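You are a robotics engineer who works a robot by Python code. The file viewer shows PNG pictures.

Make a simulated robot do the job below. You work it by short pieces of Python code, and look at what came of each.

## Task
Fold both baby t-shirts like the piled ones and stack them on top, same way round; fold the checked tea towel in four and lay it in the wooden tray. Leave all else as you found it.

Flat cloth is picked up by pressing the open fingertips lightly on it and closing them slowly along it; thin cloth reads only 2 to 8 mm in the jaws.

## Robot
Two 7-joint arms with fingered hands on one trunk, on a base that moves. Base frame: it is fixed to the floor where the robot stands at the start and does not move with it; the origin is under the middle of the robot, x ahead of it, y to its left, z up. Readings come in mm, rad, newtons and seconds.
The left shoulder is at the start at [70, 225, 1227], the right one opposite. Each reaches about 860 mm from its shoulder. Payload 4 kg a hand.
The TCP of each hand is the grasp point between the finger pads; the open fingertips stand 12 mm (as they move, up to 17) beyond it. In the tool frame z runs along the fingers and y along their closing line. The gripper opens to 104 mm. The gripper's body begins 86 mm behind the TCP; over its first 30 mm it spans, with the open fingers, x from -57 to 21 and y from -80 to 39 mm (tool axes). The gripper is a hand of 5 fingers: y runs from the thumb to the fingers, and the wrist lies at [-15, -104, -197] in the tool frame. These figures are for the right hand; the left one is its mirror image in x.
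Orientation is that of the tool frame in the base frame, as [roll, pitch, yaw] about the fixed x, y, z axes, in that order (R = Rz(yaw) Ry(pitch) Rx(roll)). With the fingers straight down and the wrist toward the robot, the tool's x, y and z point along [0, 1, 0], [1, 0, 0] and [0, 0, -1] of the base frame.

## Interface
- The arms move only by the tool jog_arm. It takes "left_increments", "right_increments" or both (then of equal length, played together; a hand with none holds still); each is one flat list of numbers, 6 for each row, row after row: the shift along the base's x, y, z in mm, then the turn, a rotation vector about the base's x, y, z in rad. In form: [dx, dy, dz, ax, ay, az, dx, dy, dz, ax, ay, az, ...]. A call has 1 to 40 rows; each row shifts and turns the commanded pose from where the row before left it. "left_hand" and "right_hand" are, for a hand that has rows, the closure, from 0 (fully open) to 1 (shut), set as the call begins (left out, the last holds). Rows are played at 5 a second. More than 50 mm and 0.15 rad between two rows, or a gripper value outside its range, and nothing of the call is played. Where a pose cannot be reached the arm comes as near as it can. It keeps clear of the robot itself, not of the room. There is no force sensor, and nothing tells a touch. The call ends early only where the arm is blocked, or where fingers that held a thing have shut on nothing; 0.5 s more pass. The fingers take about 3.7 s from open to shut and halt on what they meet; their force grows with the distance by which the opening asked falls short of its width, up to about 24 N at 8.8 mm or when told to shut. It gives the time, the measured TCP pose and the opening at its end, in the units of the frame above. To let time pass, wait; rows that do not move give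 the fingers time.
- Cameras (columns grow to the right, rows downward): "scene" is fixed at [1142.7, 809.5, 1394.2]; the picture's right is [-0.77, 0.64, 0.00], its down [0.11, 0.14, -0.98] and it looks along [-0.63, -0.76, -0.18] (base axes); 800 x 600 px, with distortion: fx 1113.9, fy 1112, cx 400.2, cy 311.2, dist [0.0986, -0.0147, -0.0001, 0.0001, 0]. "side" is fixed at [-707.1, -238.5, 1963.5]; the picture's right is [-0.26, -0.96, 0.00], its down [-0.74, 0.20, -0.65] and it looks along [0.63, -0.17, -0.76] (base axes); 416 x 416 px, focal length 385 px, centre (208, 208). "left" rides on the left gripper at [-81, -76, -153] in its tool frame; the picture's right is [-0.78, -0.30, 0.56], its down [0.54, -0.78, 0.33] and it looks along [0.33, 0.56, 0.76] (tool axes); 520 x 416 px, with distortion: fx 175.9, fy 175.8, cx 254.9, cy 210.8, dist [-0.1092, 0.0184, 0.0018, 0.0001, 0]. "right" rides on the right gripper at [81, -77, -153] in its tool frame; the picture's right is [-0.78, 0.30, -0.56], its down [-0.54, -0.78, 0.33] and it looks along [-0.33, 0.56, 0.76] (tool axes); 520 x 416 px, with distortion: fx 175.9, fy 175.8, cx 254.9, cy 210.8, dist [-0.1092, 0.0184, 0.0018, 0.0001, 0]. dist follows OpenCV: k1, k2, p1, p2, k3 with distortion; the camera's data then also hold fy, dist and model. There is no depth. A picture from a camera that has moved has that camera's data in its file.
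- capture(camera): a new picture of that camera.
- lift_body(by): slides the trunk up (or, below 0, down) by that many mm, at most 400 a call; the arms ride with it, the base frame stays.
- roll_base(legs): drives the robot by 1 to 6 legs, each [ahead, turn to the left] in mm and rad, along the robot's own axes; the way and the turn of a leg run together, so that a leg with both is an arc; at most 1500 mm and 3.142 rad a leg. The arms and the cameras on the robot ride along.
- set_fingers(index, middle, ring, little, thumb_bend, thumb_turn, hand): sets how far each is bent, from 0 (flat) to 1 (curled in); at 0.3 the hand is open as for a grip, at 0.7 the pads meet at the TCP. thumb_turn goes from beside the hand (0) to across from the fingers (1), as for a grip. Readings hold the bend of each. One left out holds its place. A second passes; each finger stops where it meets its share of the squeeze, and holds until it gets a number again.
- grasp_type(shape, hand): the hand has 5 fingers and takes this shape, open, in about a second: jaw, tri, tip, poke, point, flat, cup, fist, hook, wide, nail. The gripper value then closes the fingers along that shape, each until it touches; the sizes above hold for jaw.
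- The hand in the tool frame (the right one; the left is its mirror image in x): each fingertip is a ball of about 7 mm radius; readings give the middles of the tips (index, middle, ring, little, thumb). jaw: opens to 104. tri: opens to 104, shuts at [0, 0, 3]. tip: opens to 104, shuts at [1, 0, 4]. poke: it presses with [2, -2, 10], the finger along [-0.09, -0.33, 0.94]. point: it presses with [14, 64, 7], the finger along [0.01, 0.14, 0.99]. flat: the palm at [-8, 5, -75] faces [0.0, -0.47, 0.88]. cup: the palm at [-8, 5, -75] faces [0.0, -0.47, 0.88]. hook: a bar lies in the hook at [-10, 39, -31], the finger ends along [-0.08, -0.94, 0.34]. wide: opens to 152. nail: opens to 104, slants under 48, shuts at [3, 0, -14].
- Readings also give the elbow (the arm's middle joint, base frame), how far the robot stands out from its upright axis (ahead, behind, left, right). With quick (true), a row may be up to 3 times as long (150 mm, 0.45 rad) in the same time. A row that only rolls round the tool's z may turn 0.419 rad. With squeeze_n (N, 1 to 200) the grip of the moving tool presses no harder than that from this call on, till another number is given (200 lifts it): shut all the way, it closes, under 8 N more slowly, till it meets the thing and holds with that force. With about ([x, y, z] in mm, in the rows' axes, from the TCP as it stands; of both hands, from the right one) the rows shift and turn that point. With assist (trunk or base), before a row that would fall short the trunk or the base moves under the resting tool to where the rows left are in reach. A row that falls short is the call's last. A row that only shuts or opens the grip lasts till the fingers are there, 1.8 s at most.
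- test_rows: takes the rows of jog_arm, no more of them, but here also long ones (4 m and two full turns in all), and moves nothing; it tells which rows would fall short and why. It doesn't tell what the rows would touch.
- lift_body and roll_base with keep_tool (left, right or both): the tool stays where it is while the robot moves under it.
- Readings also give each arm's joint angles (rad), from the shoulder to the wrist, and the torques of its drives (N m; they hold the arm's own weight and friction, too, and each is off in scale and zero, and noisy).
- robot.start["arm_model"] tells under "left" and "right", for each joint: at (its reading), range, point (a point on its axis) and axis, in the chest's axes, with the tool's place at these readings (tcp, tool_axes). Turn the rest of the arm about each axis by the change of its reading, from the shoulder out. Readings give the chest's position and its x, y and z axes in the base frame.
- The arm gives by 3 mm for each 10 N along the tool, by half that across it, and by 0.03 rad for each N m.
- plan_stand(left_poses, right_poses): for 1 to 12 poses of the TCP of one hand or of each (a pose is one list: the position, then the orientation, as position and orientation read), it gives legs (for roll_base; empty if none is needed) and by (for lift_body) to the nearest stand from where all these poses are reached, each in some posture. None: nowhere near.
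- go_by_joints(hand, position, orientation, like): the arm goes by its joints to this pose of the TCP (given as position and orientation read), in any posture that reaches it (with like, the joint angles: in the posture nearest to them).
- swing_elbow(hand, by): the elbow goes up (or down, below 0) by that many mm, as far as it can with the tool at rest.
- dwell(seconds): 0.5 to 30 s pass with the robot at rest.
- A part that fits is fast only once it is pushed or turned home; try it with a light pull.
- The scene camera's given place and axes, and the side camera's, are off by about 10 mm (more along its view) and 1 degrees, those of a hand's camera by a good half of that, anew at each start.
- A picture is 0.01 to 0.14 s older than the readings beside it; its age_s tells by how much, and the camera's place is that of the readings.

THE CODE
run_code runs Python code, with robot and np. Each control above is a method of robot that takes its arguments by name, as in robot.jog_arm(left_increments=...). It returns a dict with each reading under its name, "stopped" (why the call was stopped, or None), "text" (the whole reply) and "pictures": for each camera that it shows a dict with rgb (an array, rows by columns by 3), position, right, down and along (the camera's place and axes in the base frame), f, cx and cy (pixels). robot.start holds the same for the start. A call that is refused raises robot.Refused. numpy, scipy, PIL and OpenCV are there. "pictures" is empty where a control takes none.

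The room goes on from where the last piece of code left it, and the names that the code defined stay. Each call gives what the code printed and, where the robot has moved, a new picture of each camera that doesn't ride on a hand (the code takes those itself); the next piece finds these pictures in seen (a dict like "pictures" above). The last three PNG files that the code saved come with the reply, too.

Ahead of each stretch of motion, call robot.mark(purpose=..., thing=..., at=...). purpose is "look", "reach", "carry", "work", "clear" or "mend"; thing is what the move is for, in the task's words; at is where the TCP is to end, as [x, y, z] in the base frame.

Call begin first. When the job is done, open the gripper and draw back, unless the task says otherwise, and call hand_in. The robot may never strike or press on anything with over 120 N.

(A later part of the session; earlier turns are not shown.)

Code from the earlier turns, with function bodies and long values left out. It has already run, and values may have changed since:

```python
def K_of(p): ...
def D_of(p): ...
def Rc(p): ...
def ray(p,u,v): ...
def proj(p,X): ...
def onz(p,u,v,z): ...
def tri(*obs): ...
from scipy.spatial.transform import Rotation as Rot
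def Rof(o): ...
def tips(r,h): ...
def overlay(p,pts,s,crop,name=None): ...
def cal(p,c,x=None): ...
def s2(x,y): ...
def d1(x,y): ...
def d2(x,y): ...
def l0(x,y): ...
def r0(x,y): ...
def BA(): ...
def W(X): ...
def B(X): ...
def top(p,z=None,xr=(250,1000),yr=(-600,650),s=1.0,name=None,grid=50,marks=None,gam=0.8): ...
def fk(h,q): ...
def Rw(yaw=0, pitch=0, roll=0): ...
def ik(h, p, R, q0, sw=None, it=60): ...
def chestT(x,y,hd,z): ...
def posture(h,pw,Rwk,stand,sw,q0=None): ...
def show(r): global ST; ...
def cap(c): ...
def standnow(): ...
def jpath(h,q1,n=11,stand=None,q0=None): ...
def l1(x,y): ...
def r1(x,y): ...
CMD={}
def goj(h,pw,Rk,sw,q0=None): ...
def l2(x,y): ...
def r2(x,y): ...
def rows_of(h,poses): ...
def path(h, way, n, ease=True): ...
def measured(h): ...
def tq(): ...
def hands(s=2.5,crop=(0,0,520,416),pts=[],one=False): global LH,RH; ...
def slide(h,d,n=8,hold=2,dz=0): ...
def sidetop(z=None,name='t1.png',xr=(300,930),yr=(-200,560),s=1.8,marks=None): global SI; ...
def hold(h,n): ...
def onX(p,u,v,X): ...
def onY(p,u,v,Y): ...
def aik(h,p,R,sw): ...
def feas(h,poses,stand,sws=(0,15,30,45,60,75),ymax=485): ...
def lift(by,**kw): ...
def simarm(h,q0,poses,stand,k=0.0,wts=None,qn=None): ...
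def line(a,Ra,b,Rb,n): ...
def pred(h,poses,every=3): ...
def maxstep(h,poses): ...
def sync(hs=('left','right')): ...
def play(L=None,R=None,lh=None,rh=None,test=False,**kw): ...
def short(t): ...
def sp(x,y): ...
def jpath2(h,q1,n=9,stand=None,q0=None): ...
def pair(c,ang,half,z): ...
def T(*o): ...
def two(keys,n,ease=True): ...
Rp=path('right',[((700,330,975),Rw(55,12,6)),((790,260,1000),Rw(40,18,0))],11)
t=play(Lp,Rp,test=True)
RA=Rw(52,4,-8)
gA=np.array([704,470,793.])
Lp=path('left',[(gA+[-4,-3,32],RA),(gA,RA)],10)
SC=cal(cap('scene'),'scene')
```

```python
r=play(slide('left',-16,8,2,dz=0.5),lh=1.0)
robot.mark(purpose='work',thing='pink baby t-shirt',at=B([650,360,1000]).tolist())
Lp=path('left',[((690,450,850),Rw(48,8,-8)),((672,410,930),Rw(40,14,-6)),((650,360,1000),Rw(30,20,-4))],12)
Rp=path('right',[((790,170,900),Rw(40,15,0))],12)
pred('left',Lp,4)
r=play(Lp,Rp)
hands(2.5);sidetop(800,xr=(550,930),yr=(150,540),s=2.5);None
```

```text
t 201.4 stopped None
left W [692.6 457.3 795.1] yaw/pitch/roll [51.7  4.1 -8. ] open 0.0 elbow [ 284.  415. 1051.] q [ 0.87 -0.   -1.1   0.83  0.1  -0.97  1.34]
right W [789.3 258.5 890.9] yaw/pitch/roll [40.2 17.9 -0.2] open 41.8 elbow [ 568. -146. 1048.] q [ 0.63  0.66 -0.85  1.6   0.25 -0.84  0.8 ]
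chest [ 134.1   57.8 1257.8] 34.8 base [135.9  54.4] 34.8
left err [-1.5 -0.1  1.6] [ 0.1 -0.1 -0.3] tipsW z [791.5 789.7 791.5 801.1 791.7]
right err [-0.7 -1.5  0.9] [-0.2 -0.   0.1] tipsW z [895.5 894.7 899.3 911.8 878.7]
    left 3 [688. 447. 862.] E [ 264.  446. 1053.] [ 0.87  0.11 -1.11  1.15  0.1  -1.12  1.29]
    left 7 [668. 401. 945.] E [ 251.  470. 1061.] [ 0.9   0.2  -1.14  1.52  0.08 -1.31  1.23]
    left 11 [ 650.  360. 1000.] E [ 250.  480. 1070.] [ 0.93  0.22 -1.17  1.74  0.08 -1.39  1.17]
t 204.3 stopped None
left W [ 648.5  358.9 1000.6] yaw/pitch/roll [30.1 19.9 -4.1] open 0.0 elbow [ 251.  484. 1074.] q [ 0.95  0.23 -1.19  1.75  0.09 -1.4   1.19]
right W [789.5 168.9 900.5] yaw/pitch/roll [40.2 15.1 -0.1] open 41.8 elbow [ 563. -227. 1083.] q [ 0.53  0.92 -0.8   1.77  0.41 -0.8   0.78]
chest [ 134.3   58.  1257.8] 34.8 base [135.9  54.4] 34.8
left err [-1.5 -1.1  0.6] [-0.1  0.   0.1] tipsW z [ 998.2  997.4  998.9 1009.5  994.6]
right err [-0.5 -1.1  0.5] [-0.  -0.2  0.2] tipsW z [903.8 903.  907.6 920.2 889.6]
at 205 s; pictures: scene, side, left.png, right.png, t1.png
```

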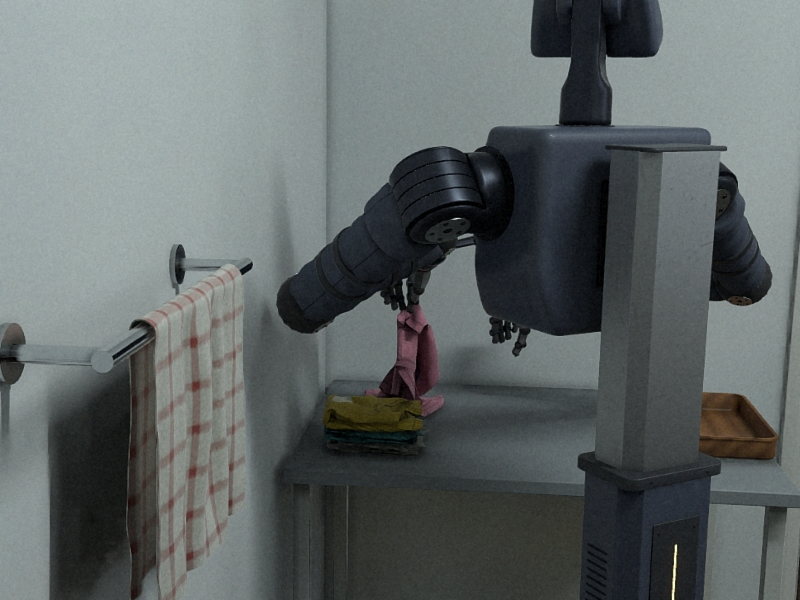

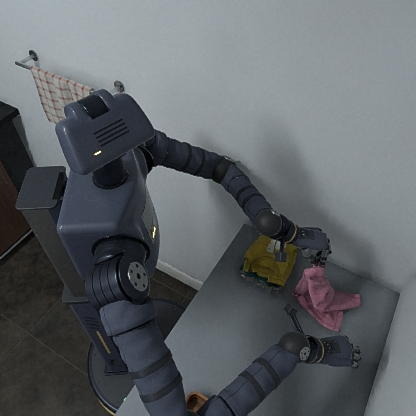

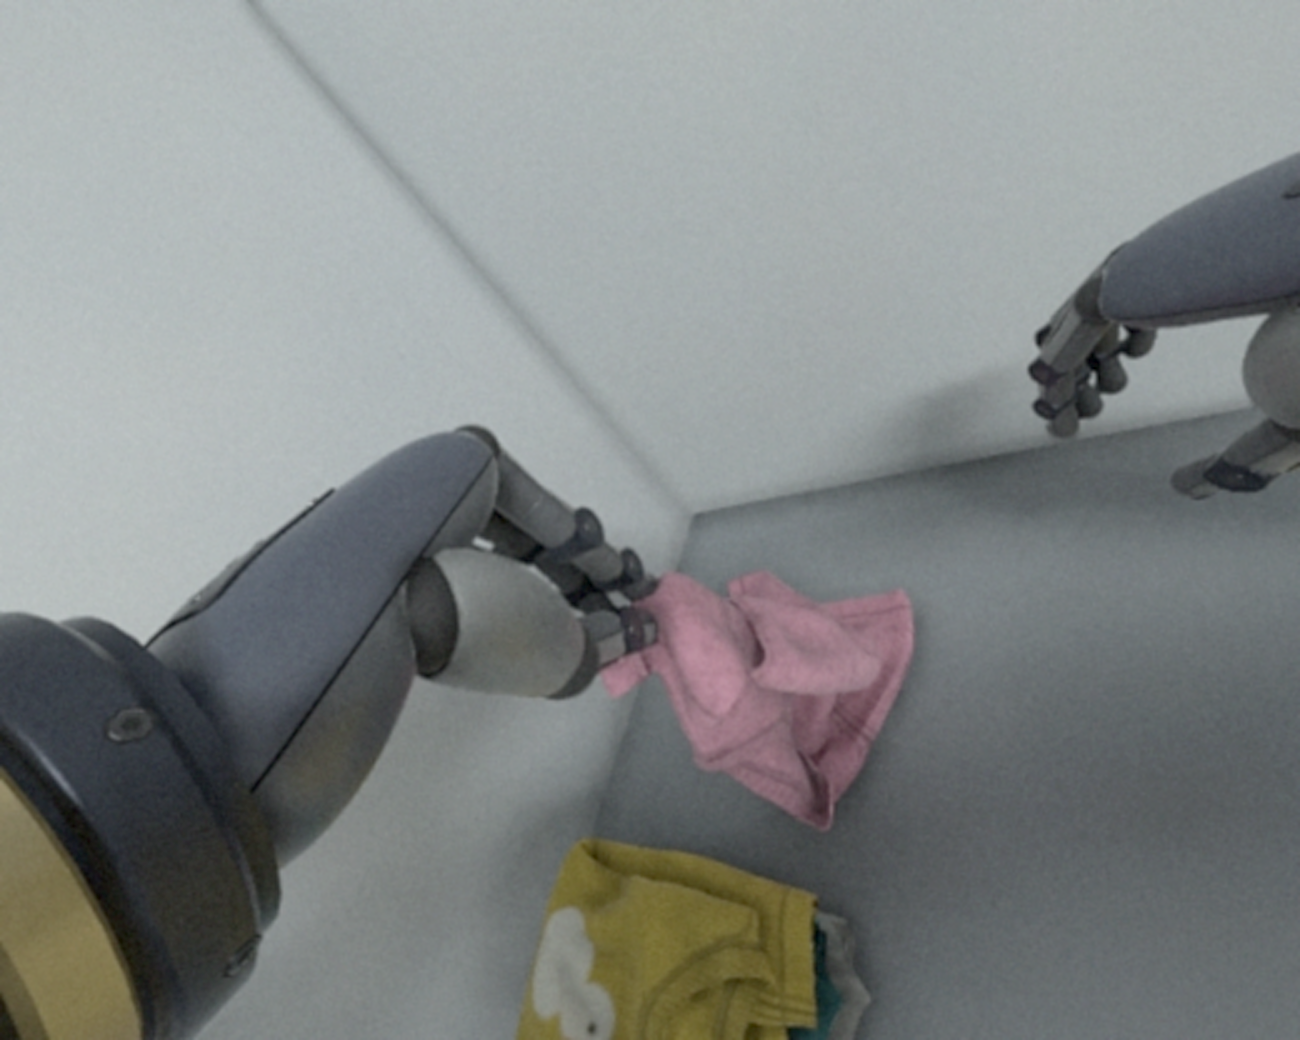

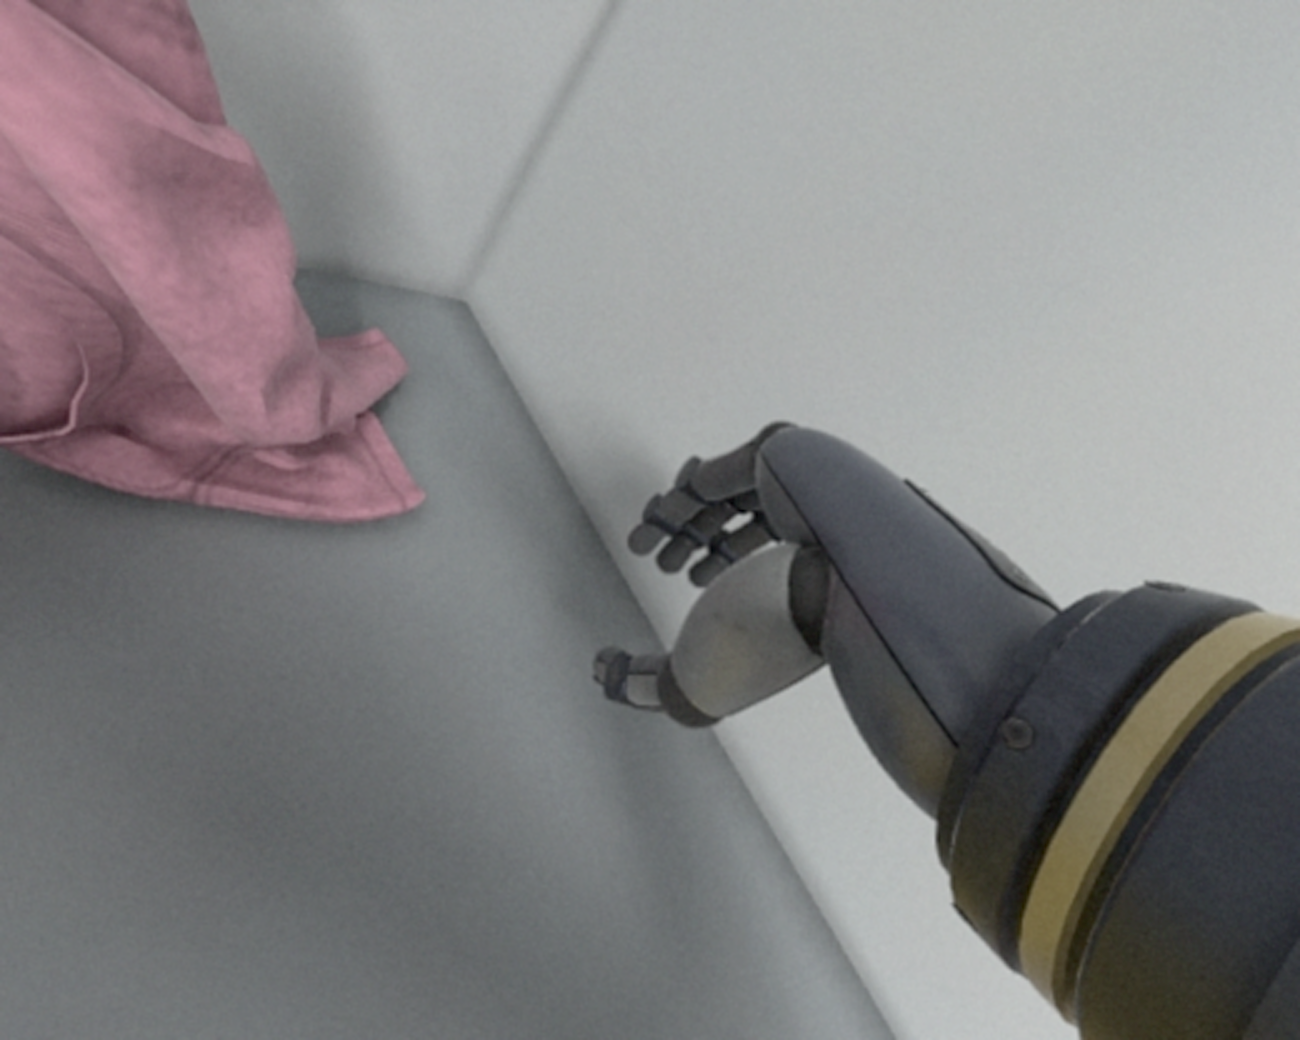

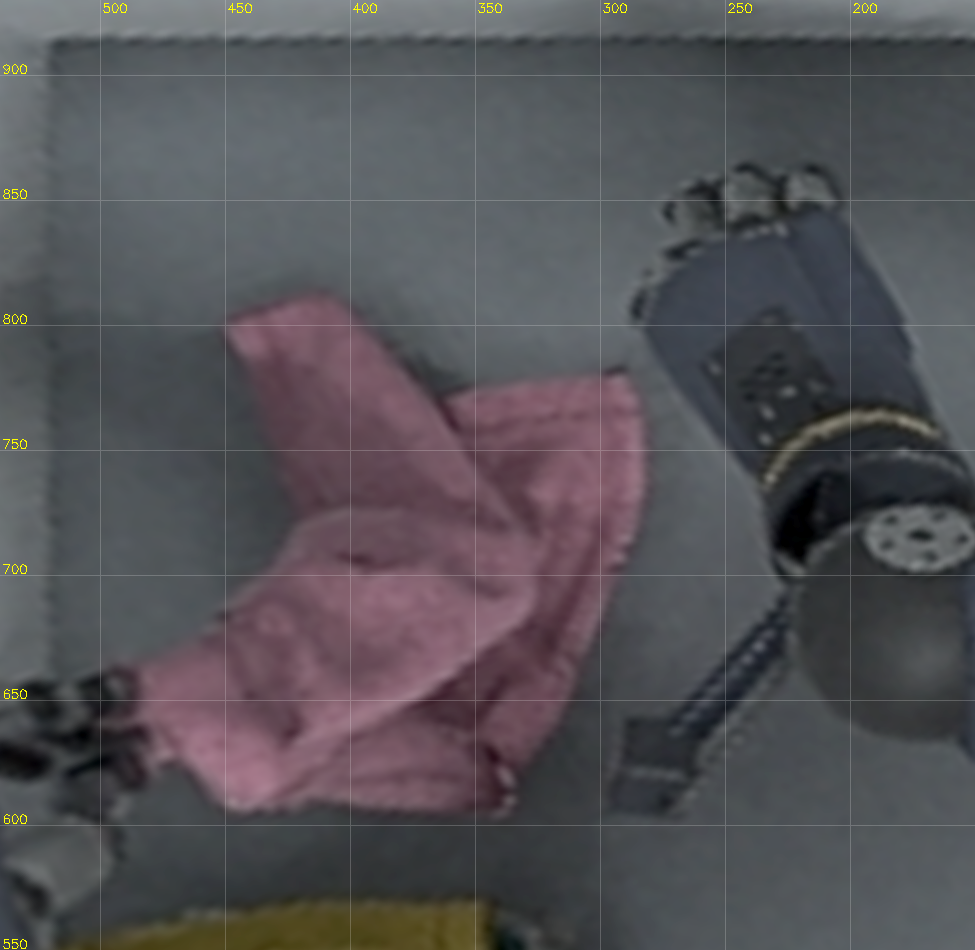

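```python
SC=cal(cap('scene'),'scene');overlay(SC,[],9,(350,285,470,430),'s1.png')
top(RH,790,xr=(600,850),yr=(230,480),s=4,name='t2.png')
print(T((LH,904/2.5,591/2.5),(RH,424/2.5,498/2.5)))
RBp=Rw(75,0,0);gB=np.array([742,304,792.])
Rp=path('right',[(gB+[5,-20,45],Rw(70,3,0)),(gB,RBp)],10);pred('right',Rp,5);print(maxstep('right',Rp))
print('cam',gB+RBp@[87,-86,-166],'wrist',gB+RBp@[-15,-104,-197])
```

```text
(array([781.4, 295.3, 790.9]), [0.9, 0.9])
    right 4 [758. 251. 869.] E [ 592. -154. 1082.] [ 0.77  0.74 -1.01  1.54  0.78 -0.77  0.32]
    right 9 [742. 304. 792.] E [ 592.  -67. 1071.] [ 0.87  0.49 -1.15  1.1   1.15 -0.71 -0.24]
(np.float64(22.3), np.float64(0.09))
cam [635.706 243.448 958.   ] wrist [729.572 199.661 989.   ]
at 205 s; pictures: s1.png, t2.png
```

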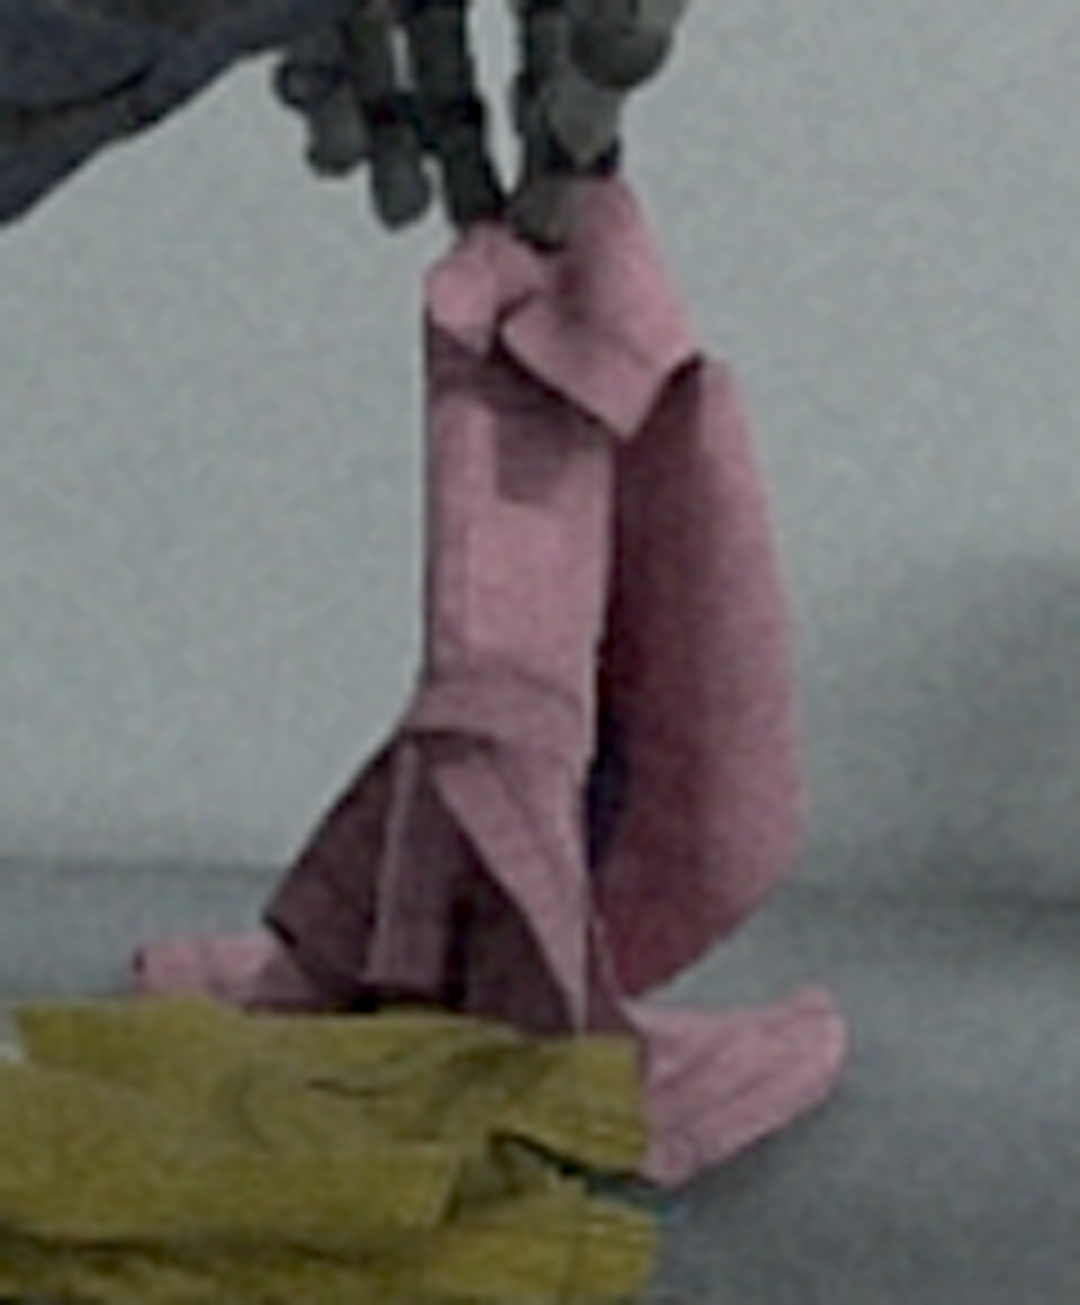

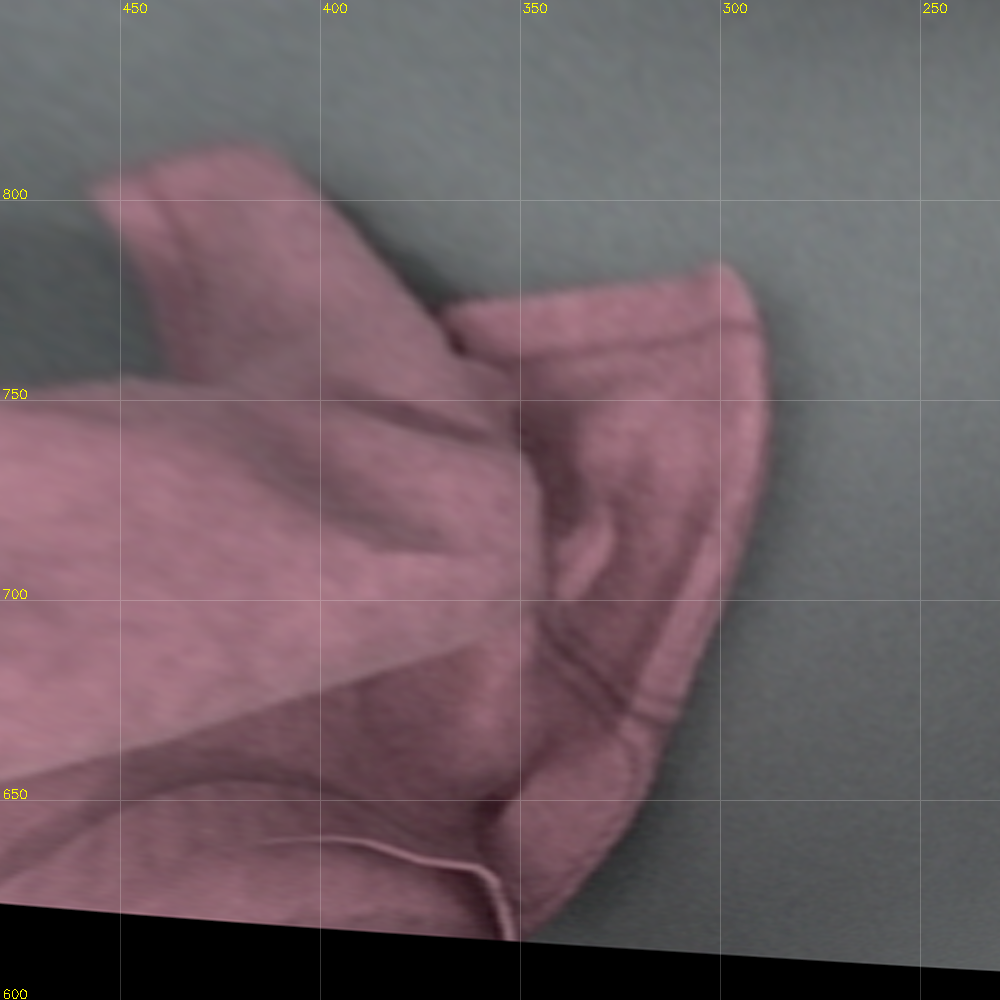

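```python
robot.mark(purpose='reach',thing='pink baby t-shirt',at=B([740,302,793]).tolist())
RBp=Rw(78,2,0);gB=np.array([741,303,792.3])
Rp=path('right',[(gB+[8,-22,45],Rw(72,3,0)),(gB,RBp)],11)
r=play(None,Rp,rh=0.65);tq()
RH=cal(cap('right'),'right');overlay(RH,[],3,(110,100,390,350),'right.png')
r=play(None,slide('right',20,8,2,dz=0.5),rh=1.0)
RH=cal(cap('right'),'right');overlay(RH,[],3,(110,100,390,350),'s2.png');None
```

```text
t 208.0 stopped None
left W [ 648.4  358.9 1000.5] yaw/pitch/roll [30.1 19.9 -4.1] open 0.0 elbow [ 250.  483. 1075.] q [ 0.95  0.23 -1.19  1.74  0.09 -1.4   1.19]
right W [740.6 301.8 793.4] yaw/pitch/roll [77.9  2.2 -0.1] open 36.3 elbow [ 590.  -75. 1069.] q [ 0.85  0.51 -1.13  1.11  1.22 -0.68 -0.35]
chest [ 134.1   57.9 1258.7] 34.8 base [135.9  54.4] 34.8
left err [-1.6 -1.1  0.5] [-0.1  0.   0.1] tipsW z [ 998.1  997.3  998.8 1009.4  994.5]
right err [-0.4 -1.2  1.1] [ 0.2 -0.2 -0.1] tipsW z [790.7 790.4 794.3 806.6 789.9]
tq [13.18, -1.89, 7.18, 4.61, -0.85, 0.68, 0.04] [15.63, 1.57, 5.89, 3.05, 0.08, 0.74, -0.02]
t 210.8 stopped None
left W [ 648.2  358.9 1000.6] yaw/pitch/roll [30.1 19.9 -4.1] open 0.0 elbow [ 250.  483. 1075.] q [ 0.95  0.23 -1.19  1.74  0.09 -1.4   1.19]
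right W [744.9 321.1 794.5] yaw/pitch/roll [77.8  2.2 -0.2] open 0.0 elbow [ 589.  -53. 1070.] q [ 0.88  0.44 -1.13  1.02  1.23 -0.68 -0.38]
chest [ 133.9   57.8 1258.7] 34.8 base [135.9  54.4] 34.8
left err [-1.8 -1.1  0.6] [-0.1  0.   0.1] tipsW z [ 998.2  997.4  998.9 1009.5  994.6]
right err [-0.3 -1.5  1.7] [ 0.2 -0.2 -0.2] tipsW z [790.3 789.6 793.8 806.7 789.4]
at 211 s; pictures: scene, side, right.png, s2.png
```

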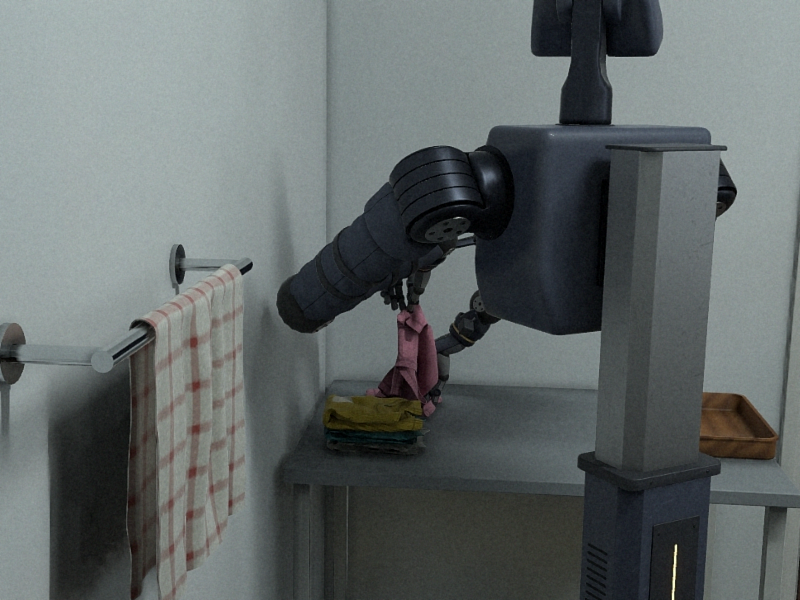

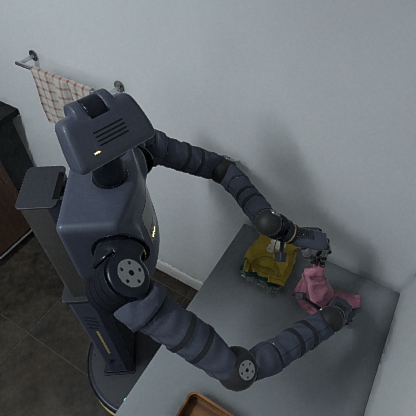

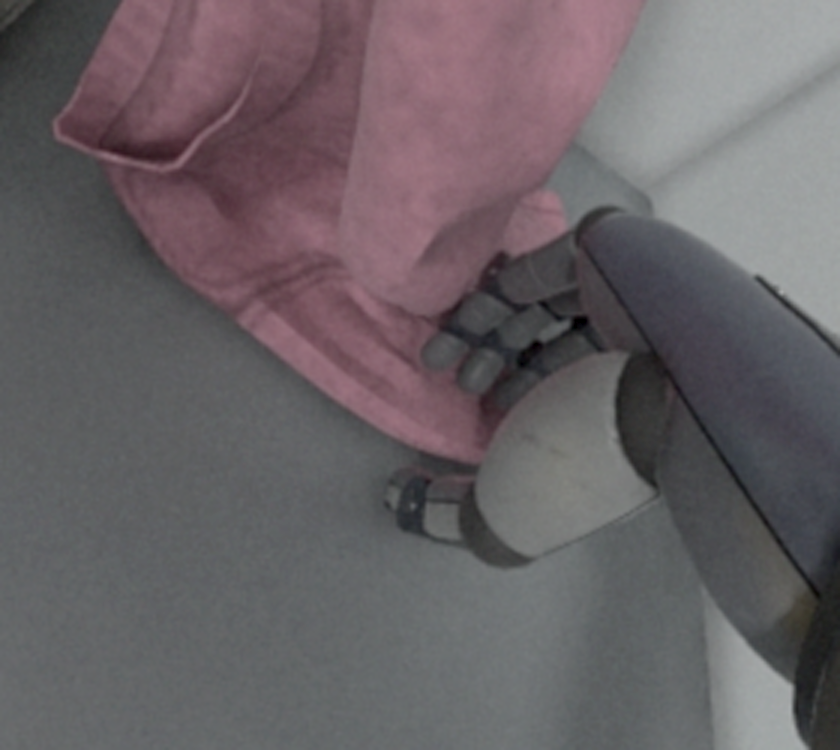

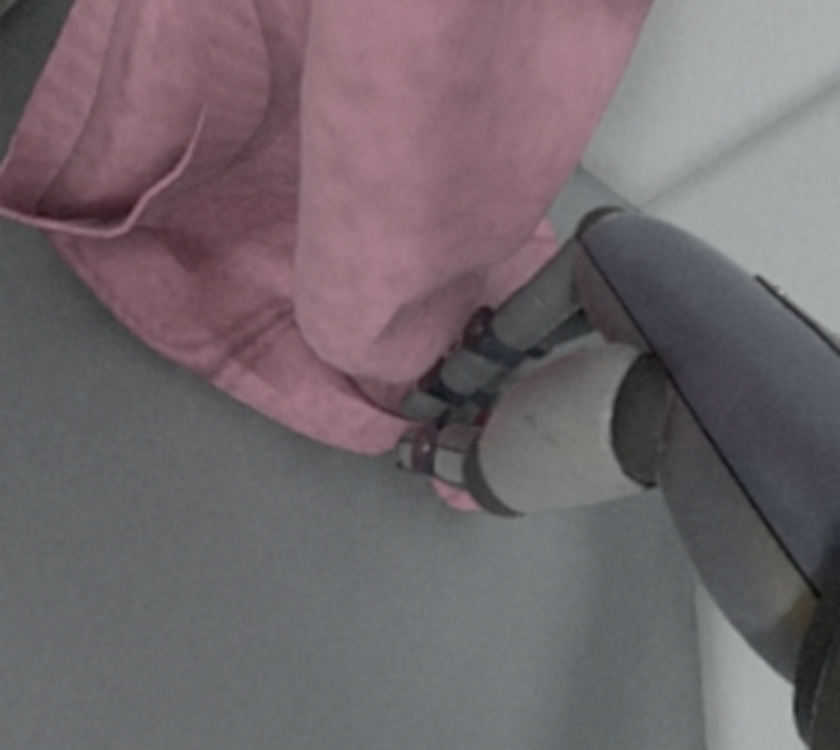

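```python
robot.mark(purpose='work',thing='pink baby t-shirt',at=B([720,10,1170]).tolist())
Lp=path('left',[((625,310,1000),Rw(24,22,0))],14)
Rp=path('right',[((750,270,850),Rw(66,6,0)),((745,140,940),Rw(45,14,0)),((720,5,1000),Rw(22,22,0))],14)
pred('left',Lp,7);pred('right',Rp,7);print(maxstep('right',Rp))
r=play(Lp,Rp)
r=lift(170)
hands(2.5);SC=cal(cap('scene'),'scene');SI=cal(cap('side'),'side');overlay(SI,[],6,(200,230,416,416),'s1.png');None
```

```text
left 6 [ 638.  335. 1000.] E [ 252.  478. 1071.] [ 0.94  0.22 -1.23  1.8   0.05 -1.43  1.18]
    left 13 [ 625.  310. 1000.] E [ 255.  472. 1068.] [ 0.93  0.2  -1.27  1.85  0.02 -1.48  1.18]
    right 6 [747. 177. 918.] E [ 574. -238. 1111.] [ 0.63  1.   -0.91  1.87  0.61 -0.79  0.64]
    right 13 [ 720.    5. 1000.] E [ 519. -350. 1275.] [ 0.16  1.65 -0.69  2.39  0.04 -0.96  1.72]
(np.float64(34.7), np.float64(0.092))
t 214.4 stopped None
left W [ 623.3  309.3 1001. ] yaw/pitch/roll [24.1 22.1 -0.4] open 0.0 elbow [ 254.  474. 1067.] q [ 0.93  0.2  -1.27  1.86  0.02 -1.48  1.18]
right W [ 719.5    4.  1001.4] yaw/pitch/roll [22.2 22.2 -0.1] open 0.0 elbow [ 518. -350. 1278.] q [ 0.16  1.66 -0.7   2.4   0.03 -0.95  1.73]
chest [ 134.1   57.9 1258. ] 34.8 base [135.9  54.4] 34.8
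left err [-1.7 -0.7  1. ] [-0.3 -0.2 -0. ] tipsW z [ 998.2  998.5 1001.  1012.4  994.7]
right err [-0.5 -1.   1.4] [-0.  -0.2  0.2] tipsW z [ 998.3  997.  1000.8 1013.2  993.1]
t 217.2 stopped None
left W [ 624.   308.9 1169.6] yaw/pitch/roll [24.2 22.1 -0.3] open 0.0 elbow [ 255.  473. 1238.] q [ 0.93  0.2  -1.28  1.86  0.02 -1.48  1.19]
right W [ 719.8    3.3 1170. ] yaw/pitch/roll [22.2 22.1 -0.2] open 0.0 elbow [ 517. -351. 1446.] q [ 0.22  1.66 -0.75  2.39  0.04 -0.95  1.72]
chest [ 134.6   57.8 1428.1] 34.8 base [135.9  54.4] 34.8
at 218 s; pictures: scene, side, left.png, right.png, s1.png
```

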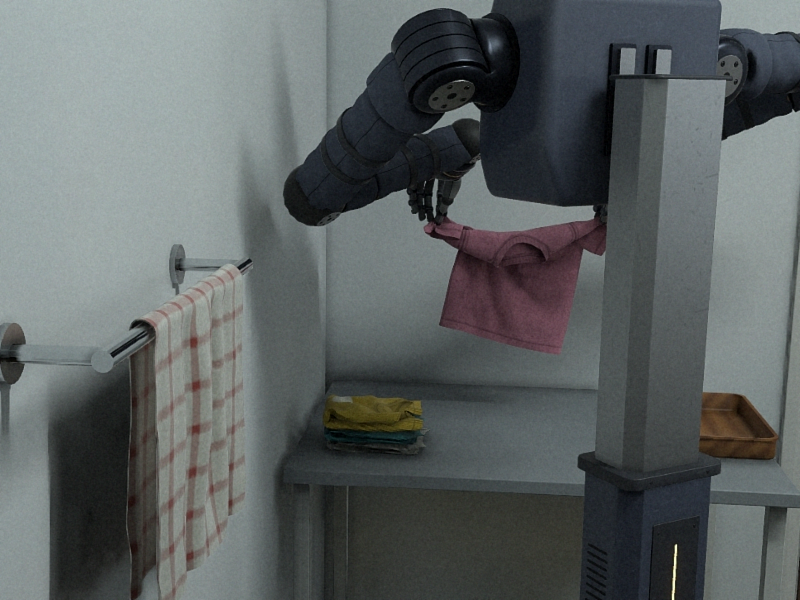

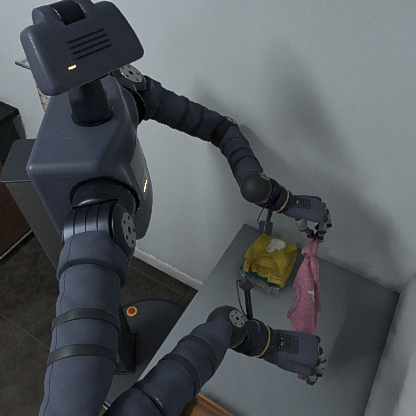

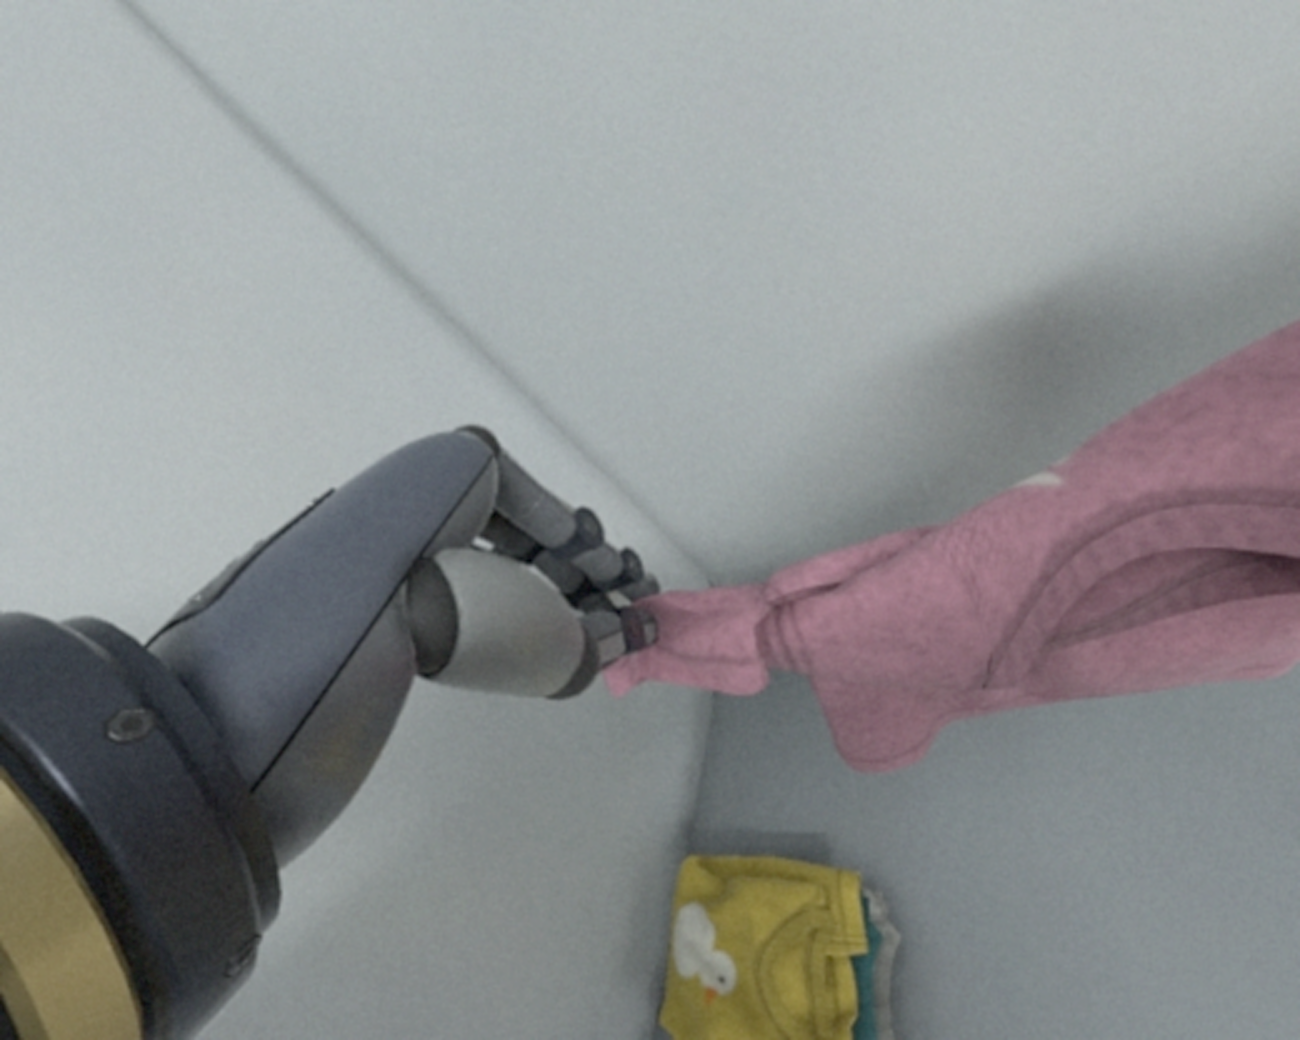

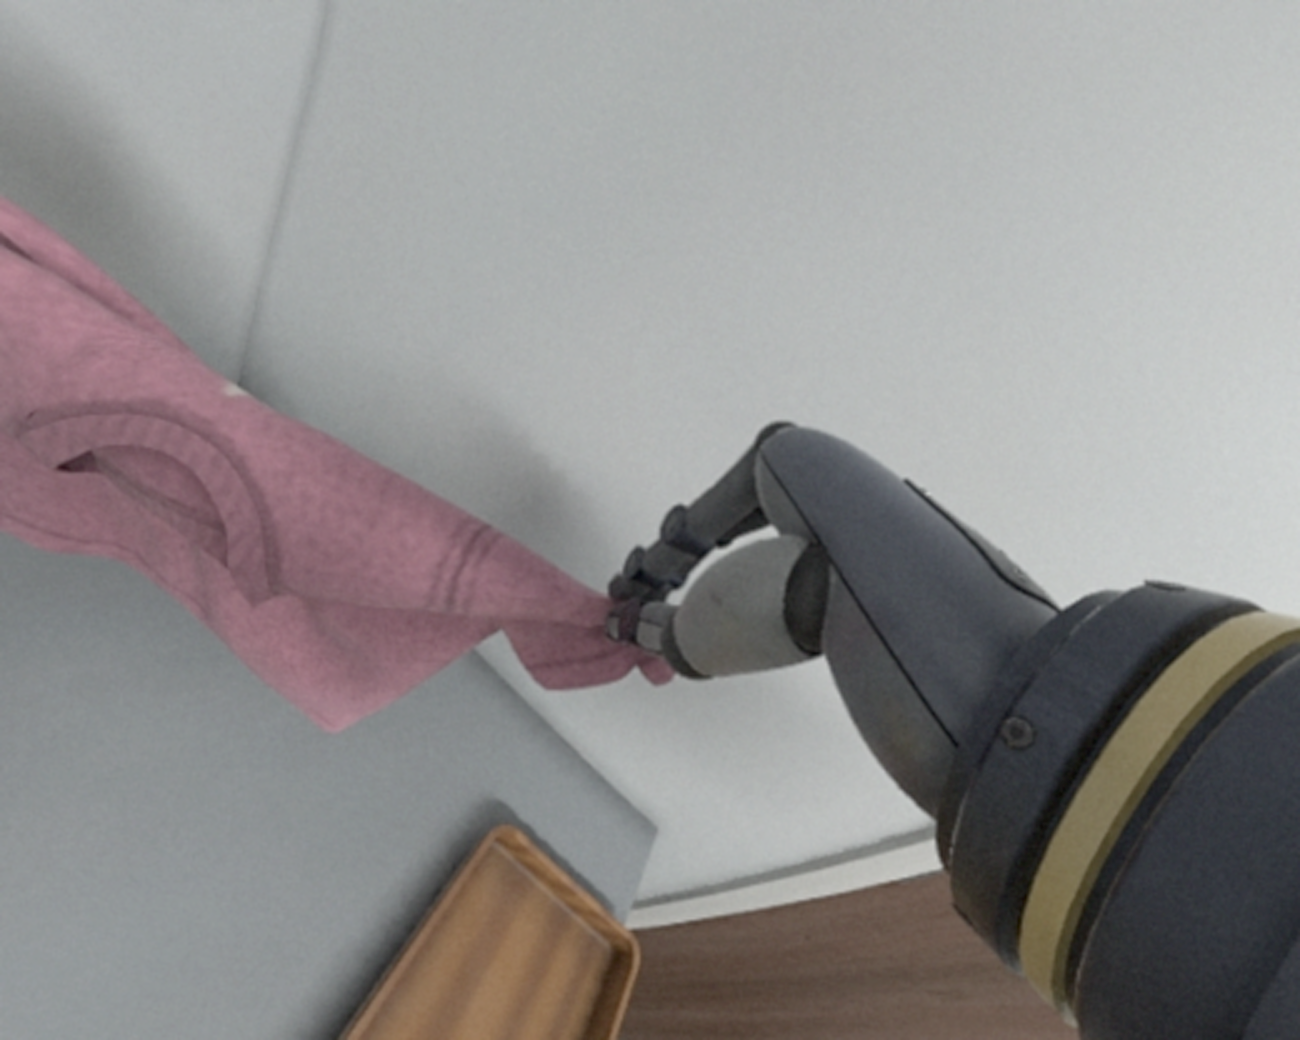

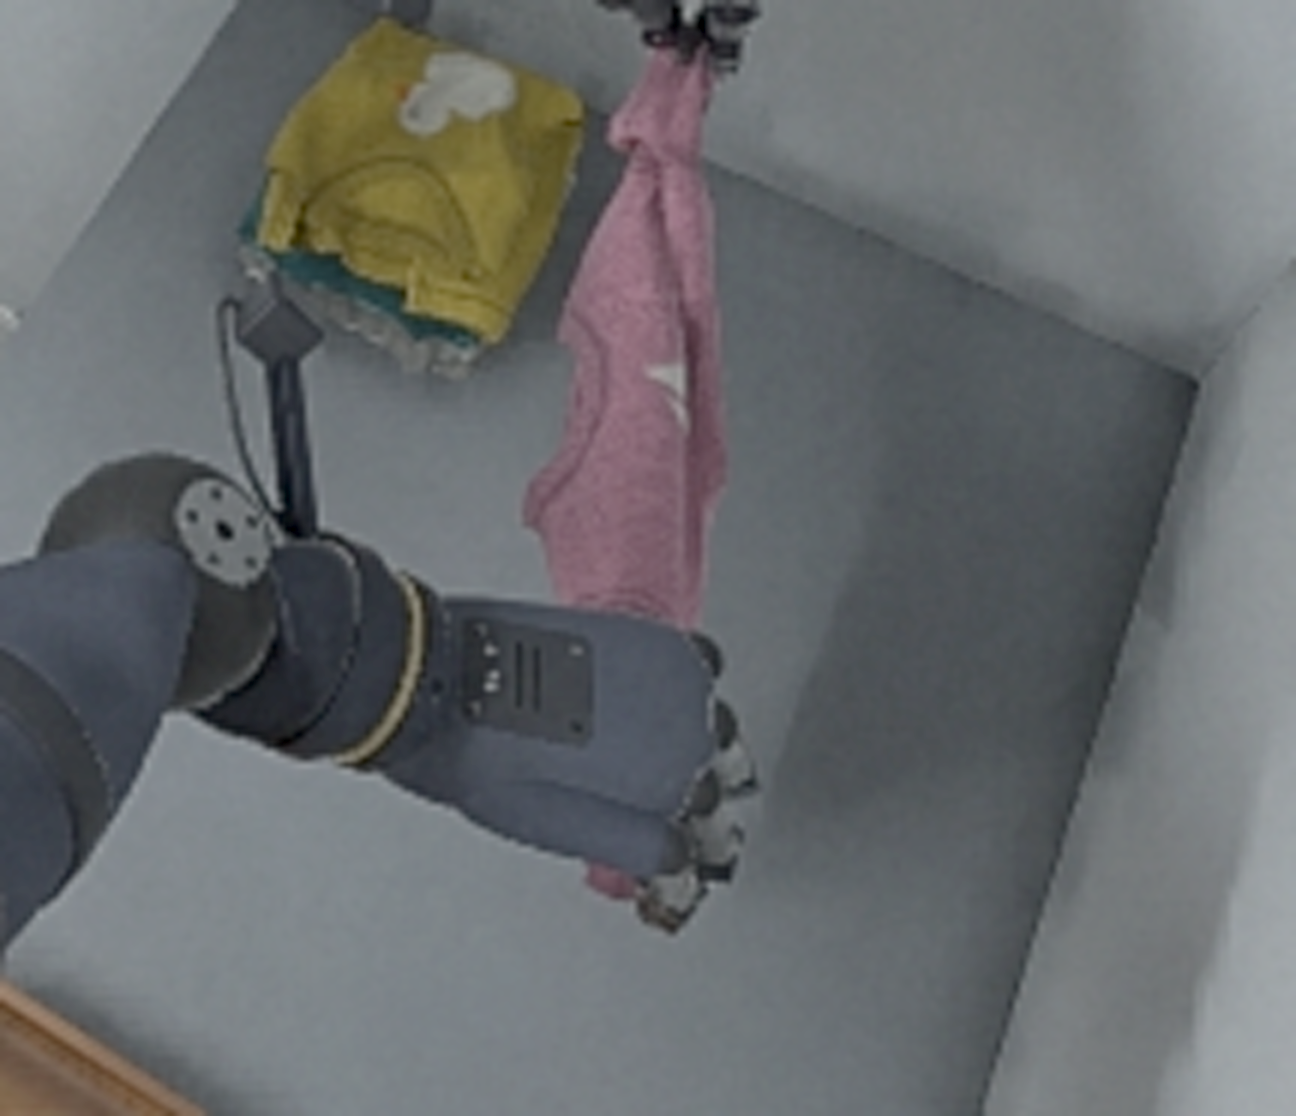

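```python
overlay(SC,[],6,(410,195,620,365),'s1.png')
print(T((SC,559,353),(RH,335/2.5,730/2.5)),T((SC,440,324),(LH,868/2.5,770/2.5)),T((SC,440,324),(SI,200+727/6,230+480/6)))
print(T((SC,499,266),(LH,1010/2.5,700/2.5)),T((SC,549,259),(RH,255/2.5,615/2.5)))
overlay(LH,[],7,(230,190,420,320),'left.png');None
```

```text
(array([697.5,  69.6, 907.3]), [0.0, 0.0]) (array([619.6, 286.5, 970.1]), [8.6, 8.6]) (array([708.9, 277.2, 941.9]), [24.4, 24.4])
(array([ 617. ,  191.1, 1084.4]), [1.5, 1.5]) (array([ 638.2,   99.6, 1096.8]), [0.6, 0.6])
at 218 s; pictures: s1.png, left.png
```

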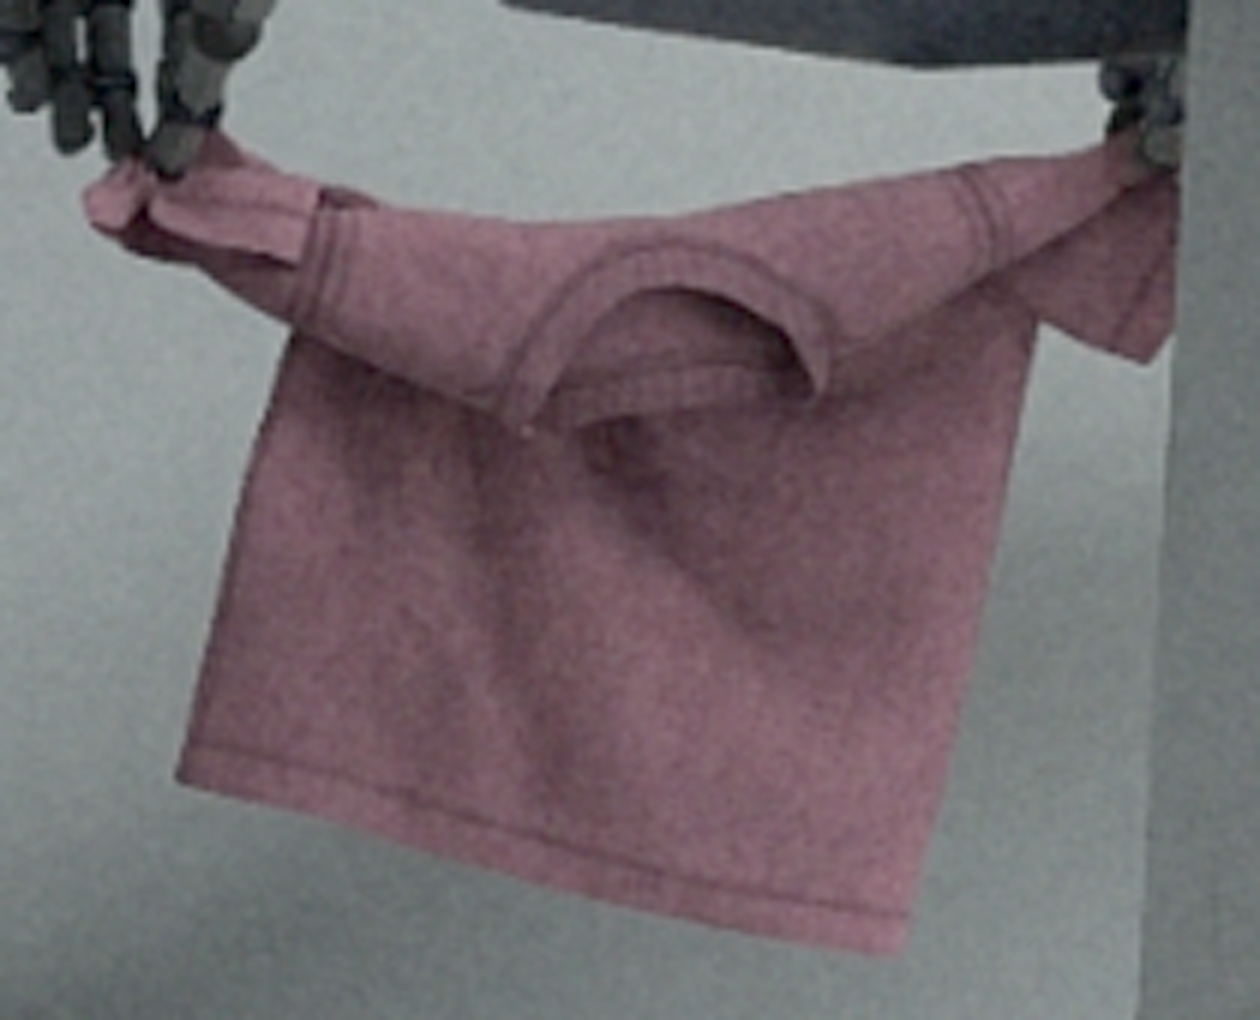

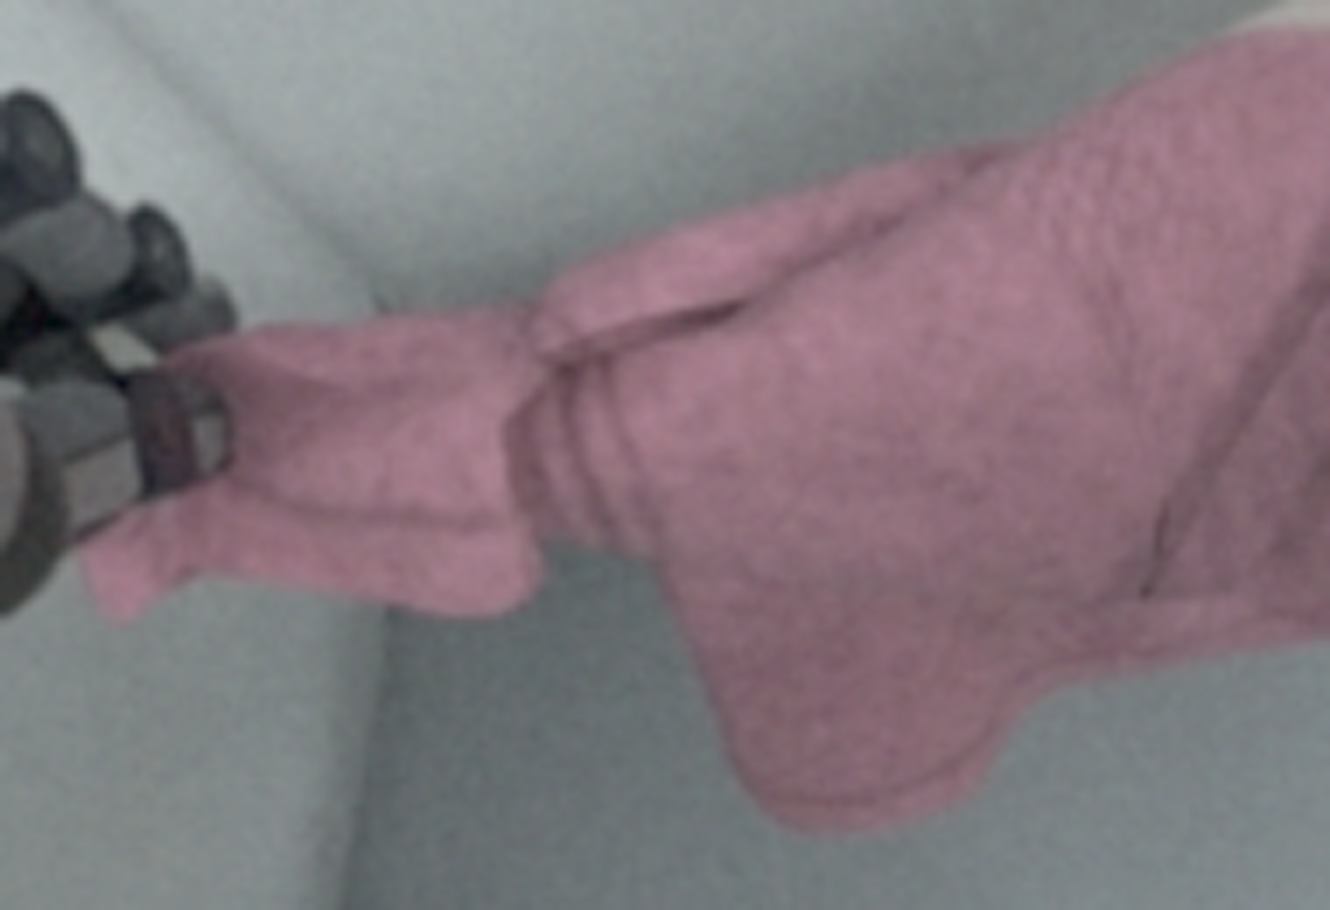

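```python
def after_roll(ah,dth):
    s0=standnow();mid=np.radians(s0[2]+dth/2);s1=(s0[0]+ah*np.cos(mid),s0[1]+ah*np.sin(mid),s0[2]+dth,s0[3])
    Rd=Rot.from_euler('z',dth,degrees=True).as_matrix()
    return s1,{h:(Rd@(CMD[h][0]-[s0[0],s0[1],0])+[s1[0],s1[1],0],Rd@CMD[h][1]) for h in CMD}
AX=20;H0=np.array([515.,65]);
def uv(u,v,z,ax=None,H=None):
    ax=np.radians(AX if ax is None else ax);H=H0 if H is None else H
    return np.array([H[0]+u*np.cos(ax)-v*np.sin(ax),H[1]+u*np.sin(ax)+v*np.cos(ax),z])
save=dict(CMD);s1,c1=after_roll(-72,-15);CMD.update(c1);print(s1,c1['left'][0].round(),c1['right'][0].round())
def lay1():
    return (path('left',[(uv(-15,178,1005),Rw(22,15,0),5),(uv(20,178,975),None,6.3),(uv(80,179,920),None,8.5)],16),
            path('right',[(uv(-15,-140,1070),Rw(20,15,0),5),(uv(20,-140,1042),None,6.3),(uv(80,-141,987),None,8.5)],16))
Lp,Rp=lay1()
for h,P in(('left',Lp),('right',Rp)):
    oo=simarm(h,ST[h+'_joint angles'],P,s1)
    for i in range(0,16,3): print(h,P[i][0].round(),oo[i][1].round(),oo[i][0].round(2))
print([round(np.linalg.norm(a[0]-b[0])) for a,b in zip(Lp,Rp)])
CMD.update(save)
```

```text
(np.float64(70.66069054693128), np.float64(24.769447310798633), np.float64(19.82156756895202), np.float64(1428.1)) [ 610.  141. 1170.] [ 622. -178. 1170.]
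left [ 585.  149. 1157.] [ 281.  405. 1229.] [ 0.9   0.24 -1.3   1.93 -0.01 -1.52  1.21]
left [ 503.  178. 1105.] [ 221.  437. 1200.] [ 0.74  0.4  -1.39  2.13 -0.16 -1.6   1.33]
left [ 450.  209. 1044.] [ 168.  457. 1185.] [ 0.6   0.53 -1.46  2.16 -0.28 -1.58  1.45]
left [450. 233. 992.] [ 152.  460. 1181.] [ 0.55  0.55 -1.47  2.03 -0.31 -1.48  1.54]
left [499. 249. 950.] [ 170.  449. 1180.] [ 0.59  0.5  -1.45  1.79 -0.28 -1.3   1.57]
left [529. 261. 920.] [ 184.  437. 1178.] [ 0.6   0.45 -1.44  1.6  -0.27 -1.17  1.59]
right [ 609. -168. 1164.] [ 337. -469. 1436.] [ 0.2   1.63 -0.75  2.42  0.02 -0.99  1.71]
right [ 569. -130. 1137.] [ 343. -464. 1387.] [ 0.16  1.48 -0.8   2.49 -0.06 -1.1   1.62]
right [ 550.  -92. 1099.] [ 347. -448. 1327.] [ 0.16  1.29 -0.85  2.45 -0.1  -1.12  1.47]
right [ 558.  -66. 1058.] [ 351. -428. 1287.] [ 0.2   1.16 -0.9   2.31 -0.1  -1.05  1.36]
right [ 608.  -51. 1018.] [ 364. -400. 1253.] [ 0.27  1.02 -0.92  2.08 -0.07 -0.94  1.29]
right [638. -40. 987.] [ 372. -377. 1233.] [ 0.32  0.93 -0.94  1.9  -0.07 -0.85  1.26]
[318, 317, 317, 317, 318, 320, 322, 324, 325, 325, 325, 325, 326, 326, 327, 327]
at 218 s; pictures: none, as the robot has not moved
```

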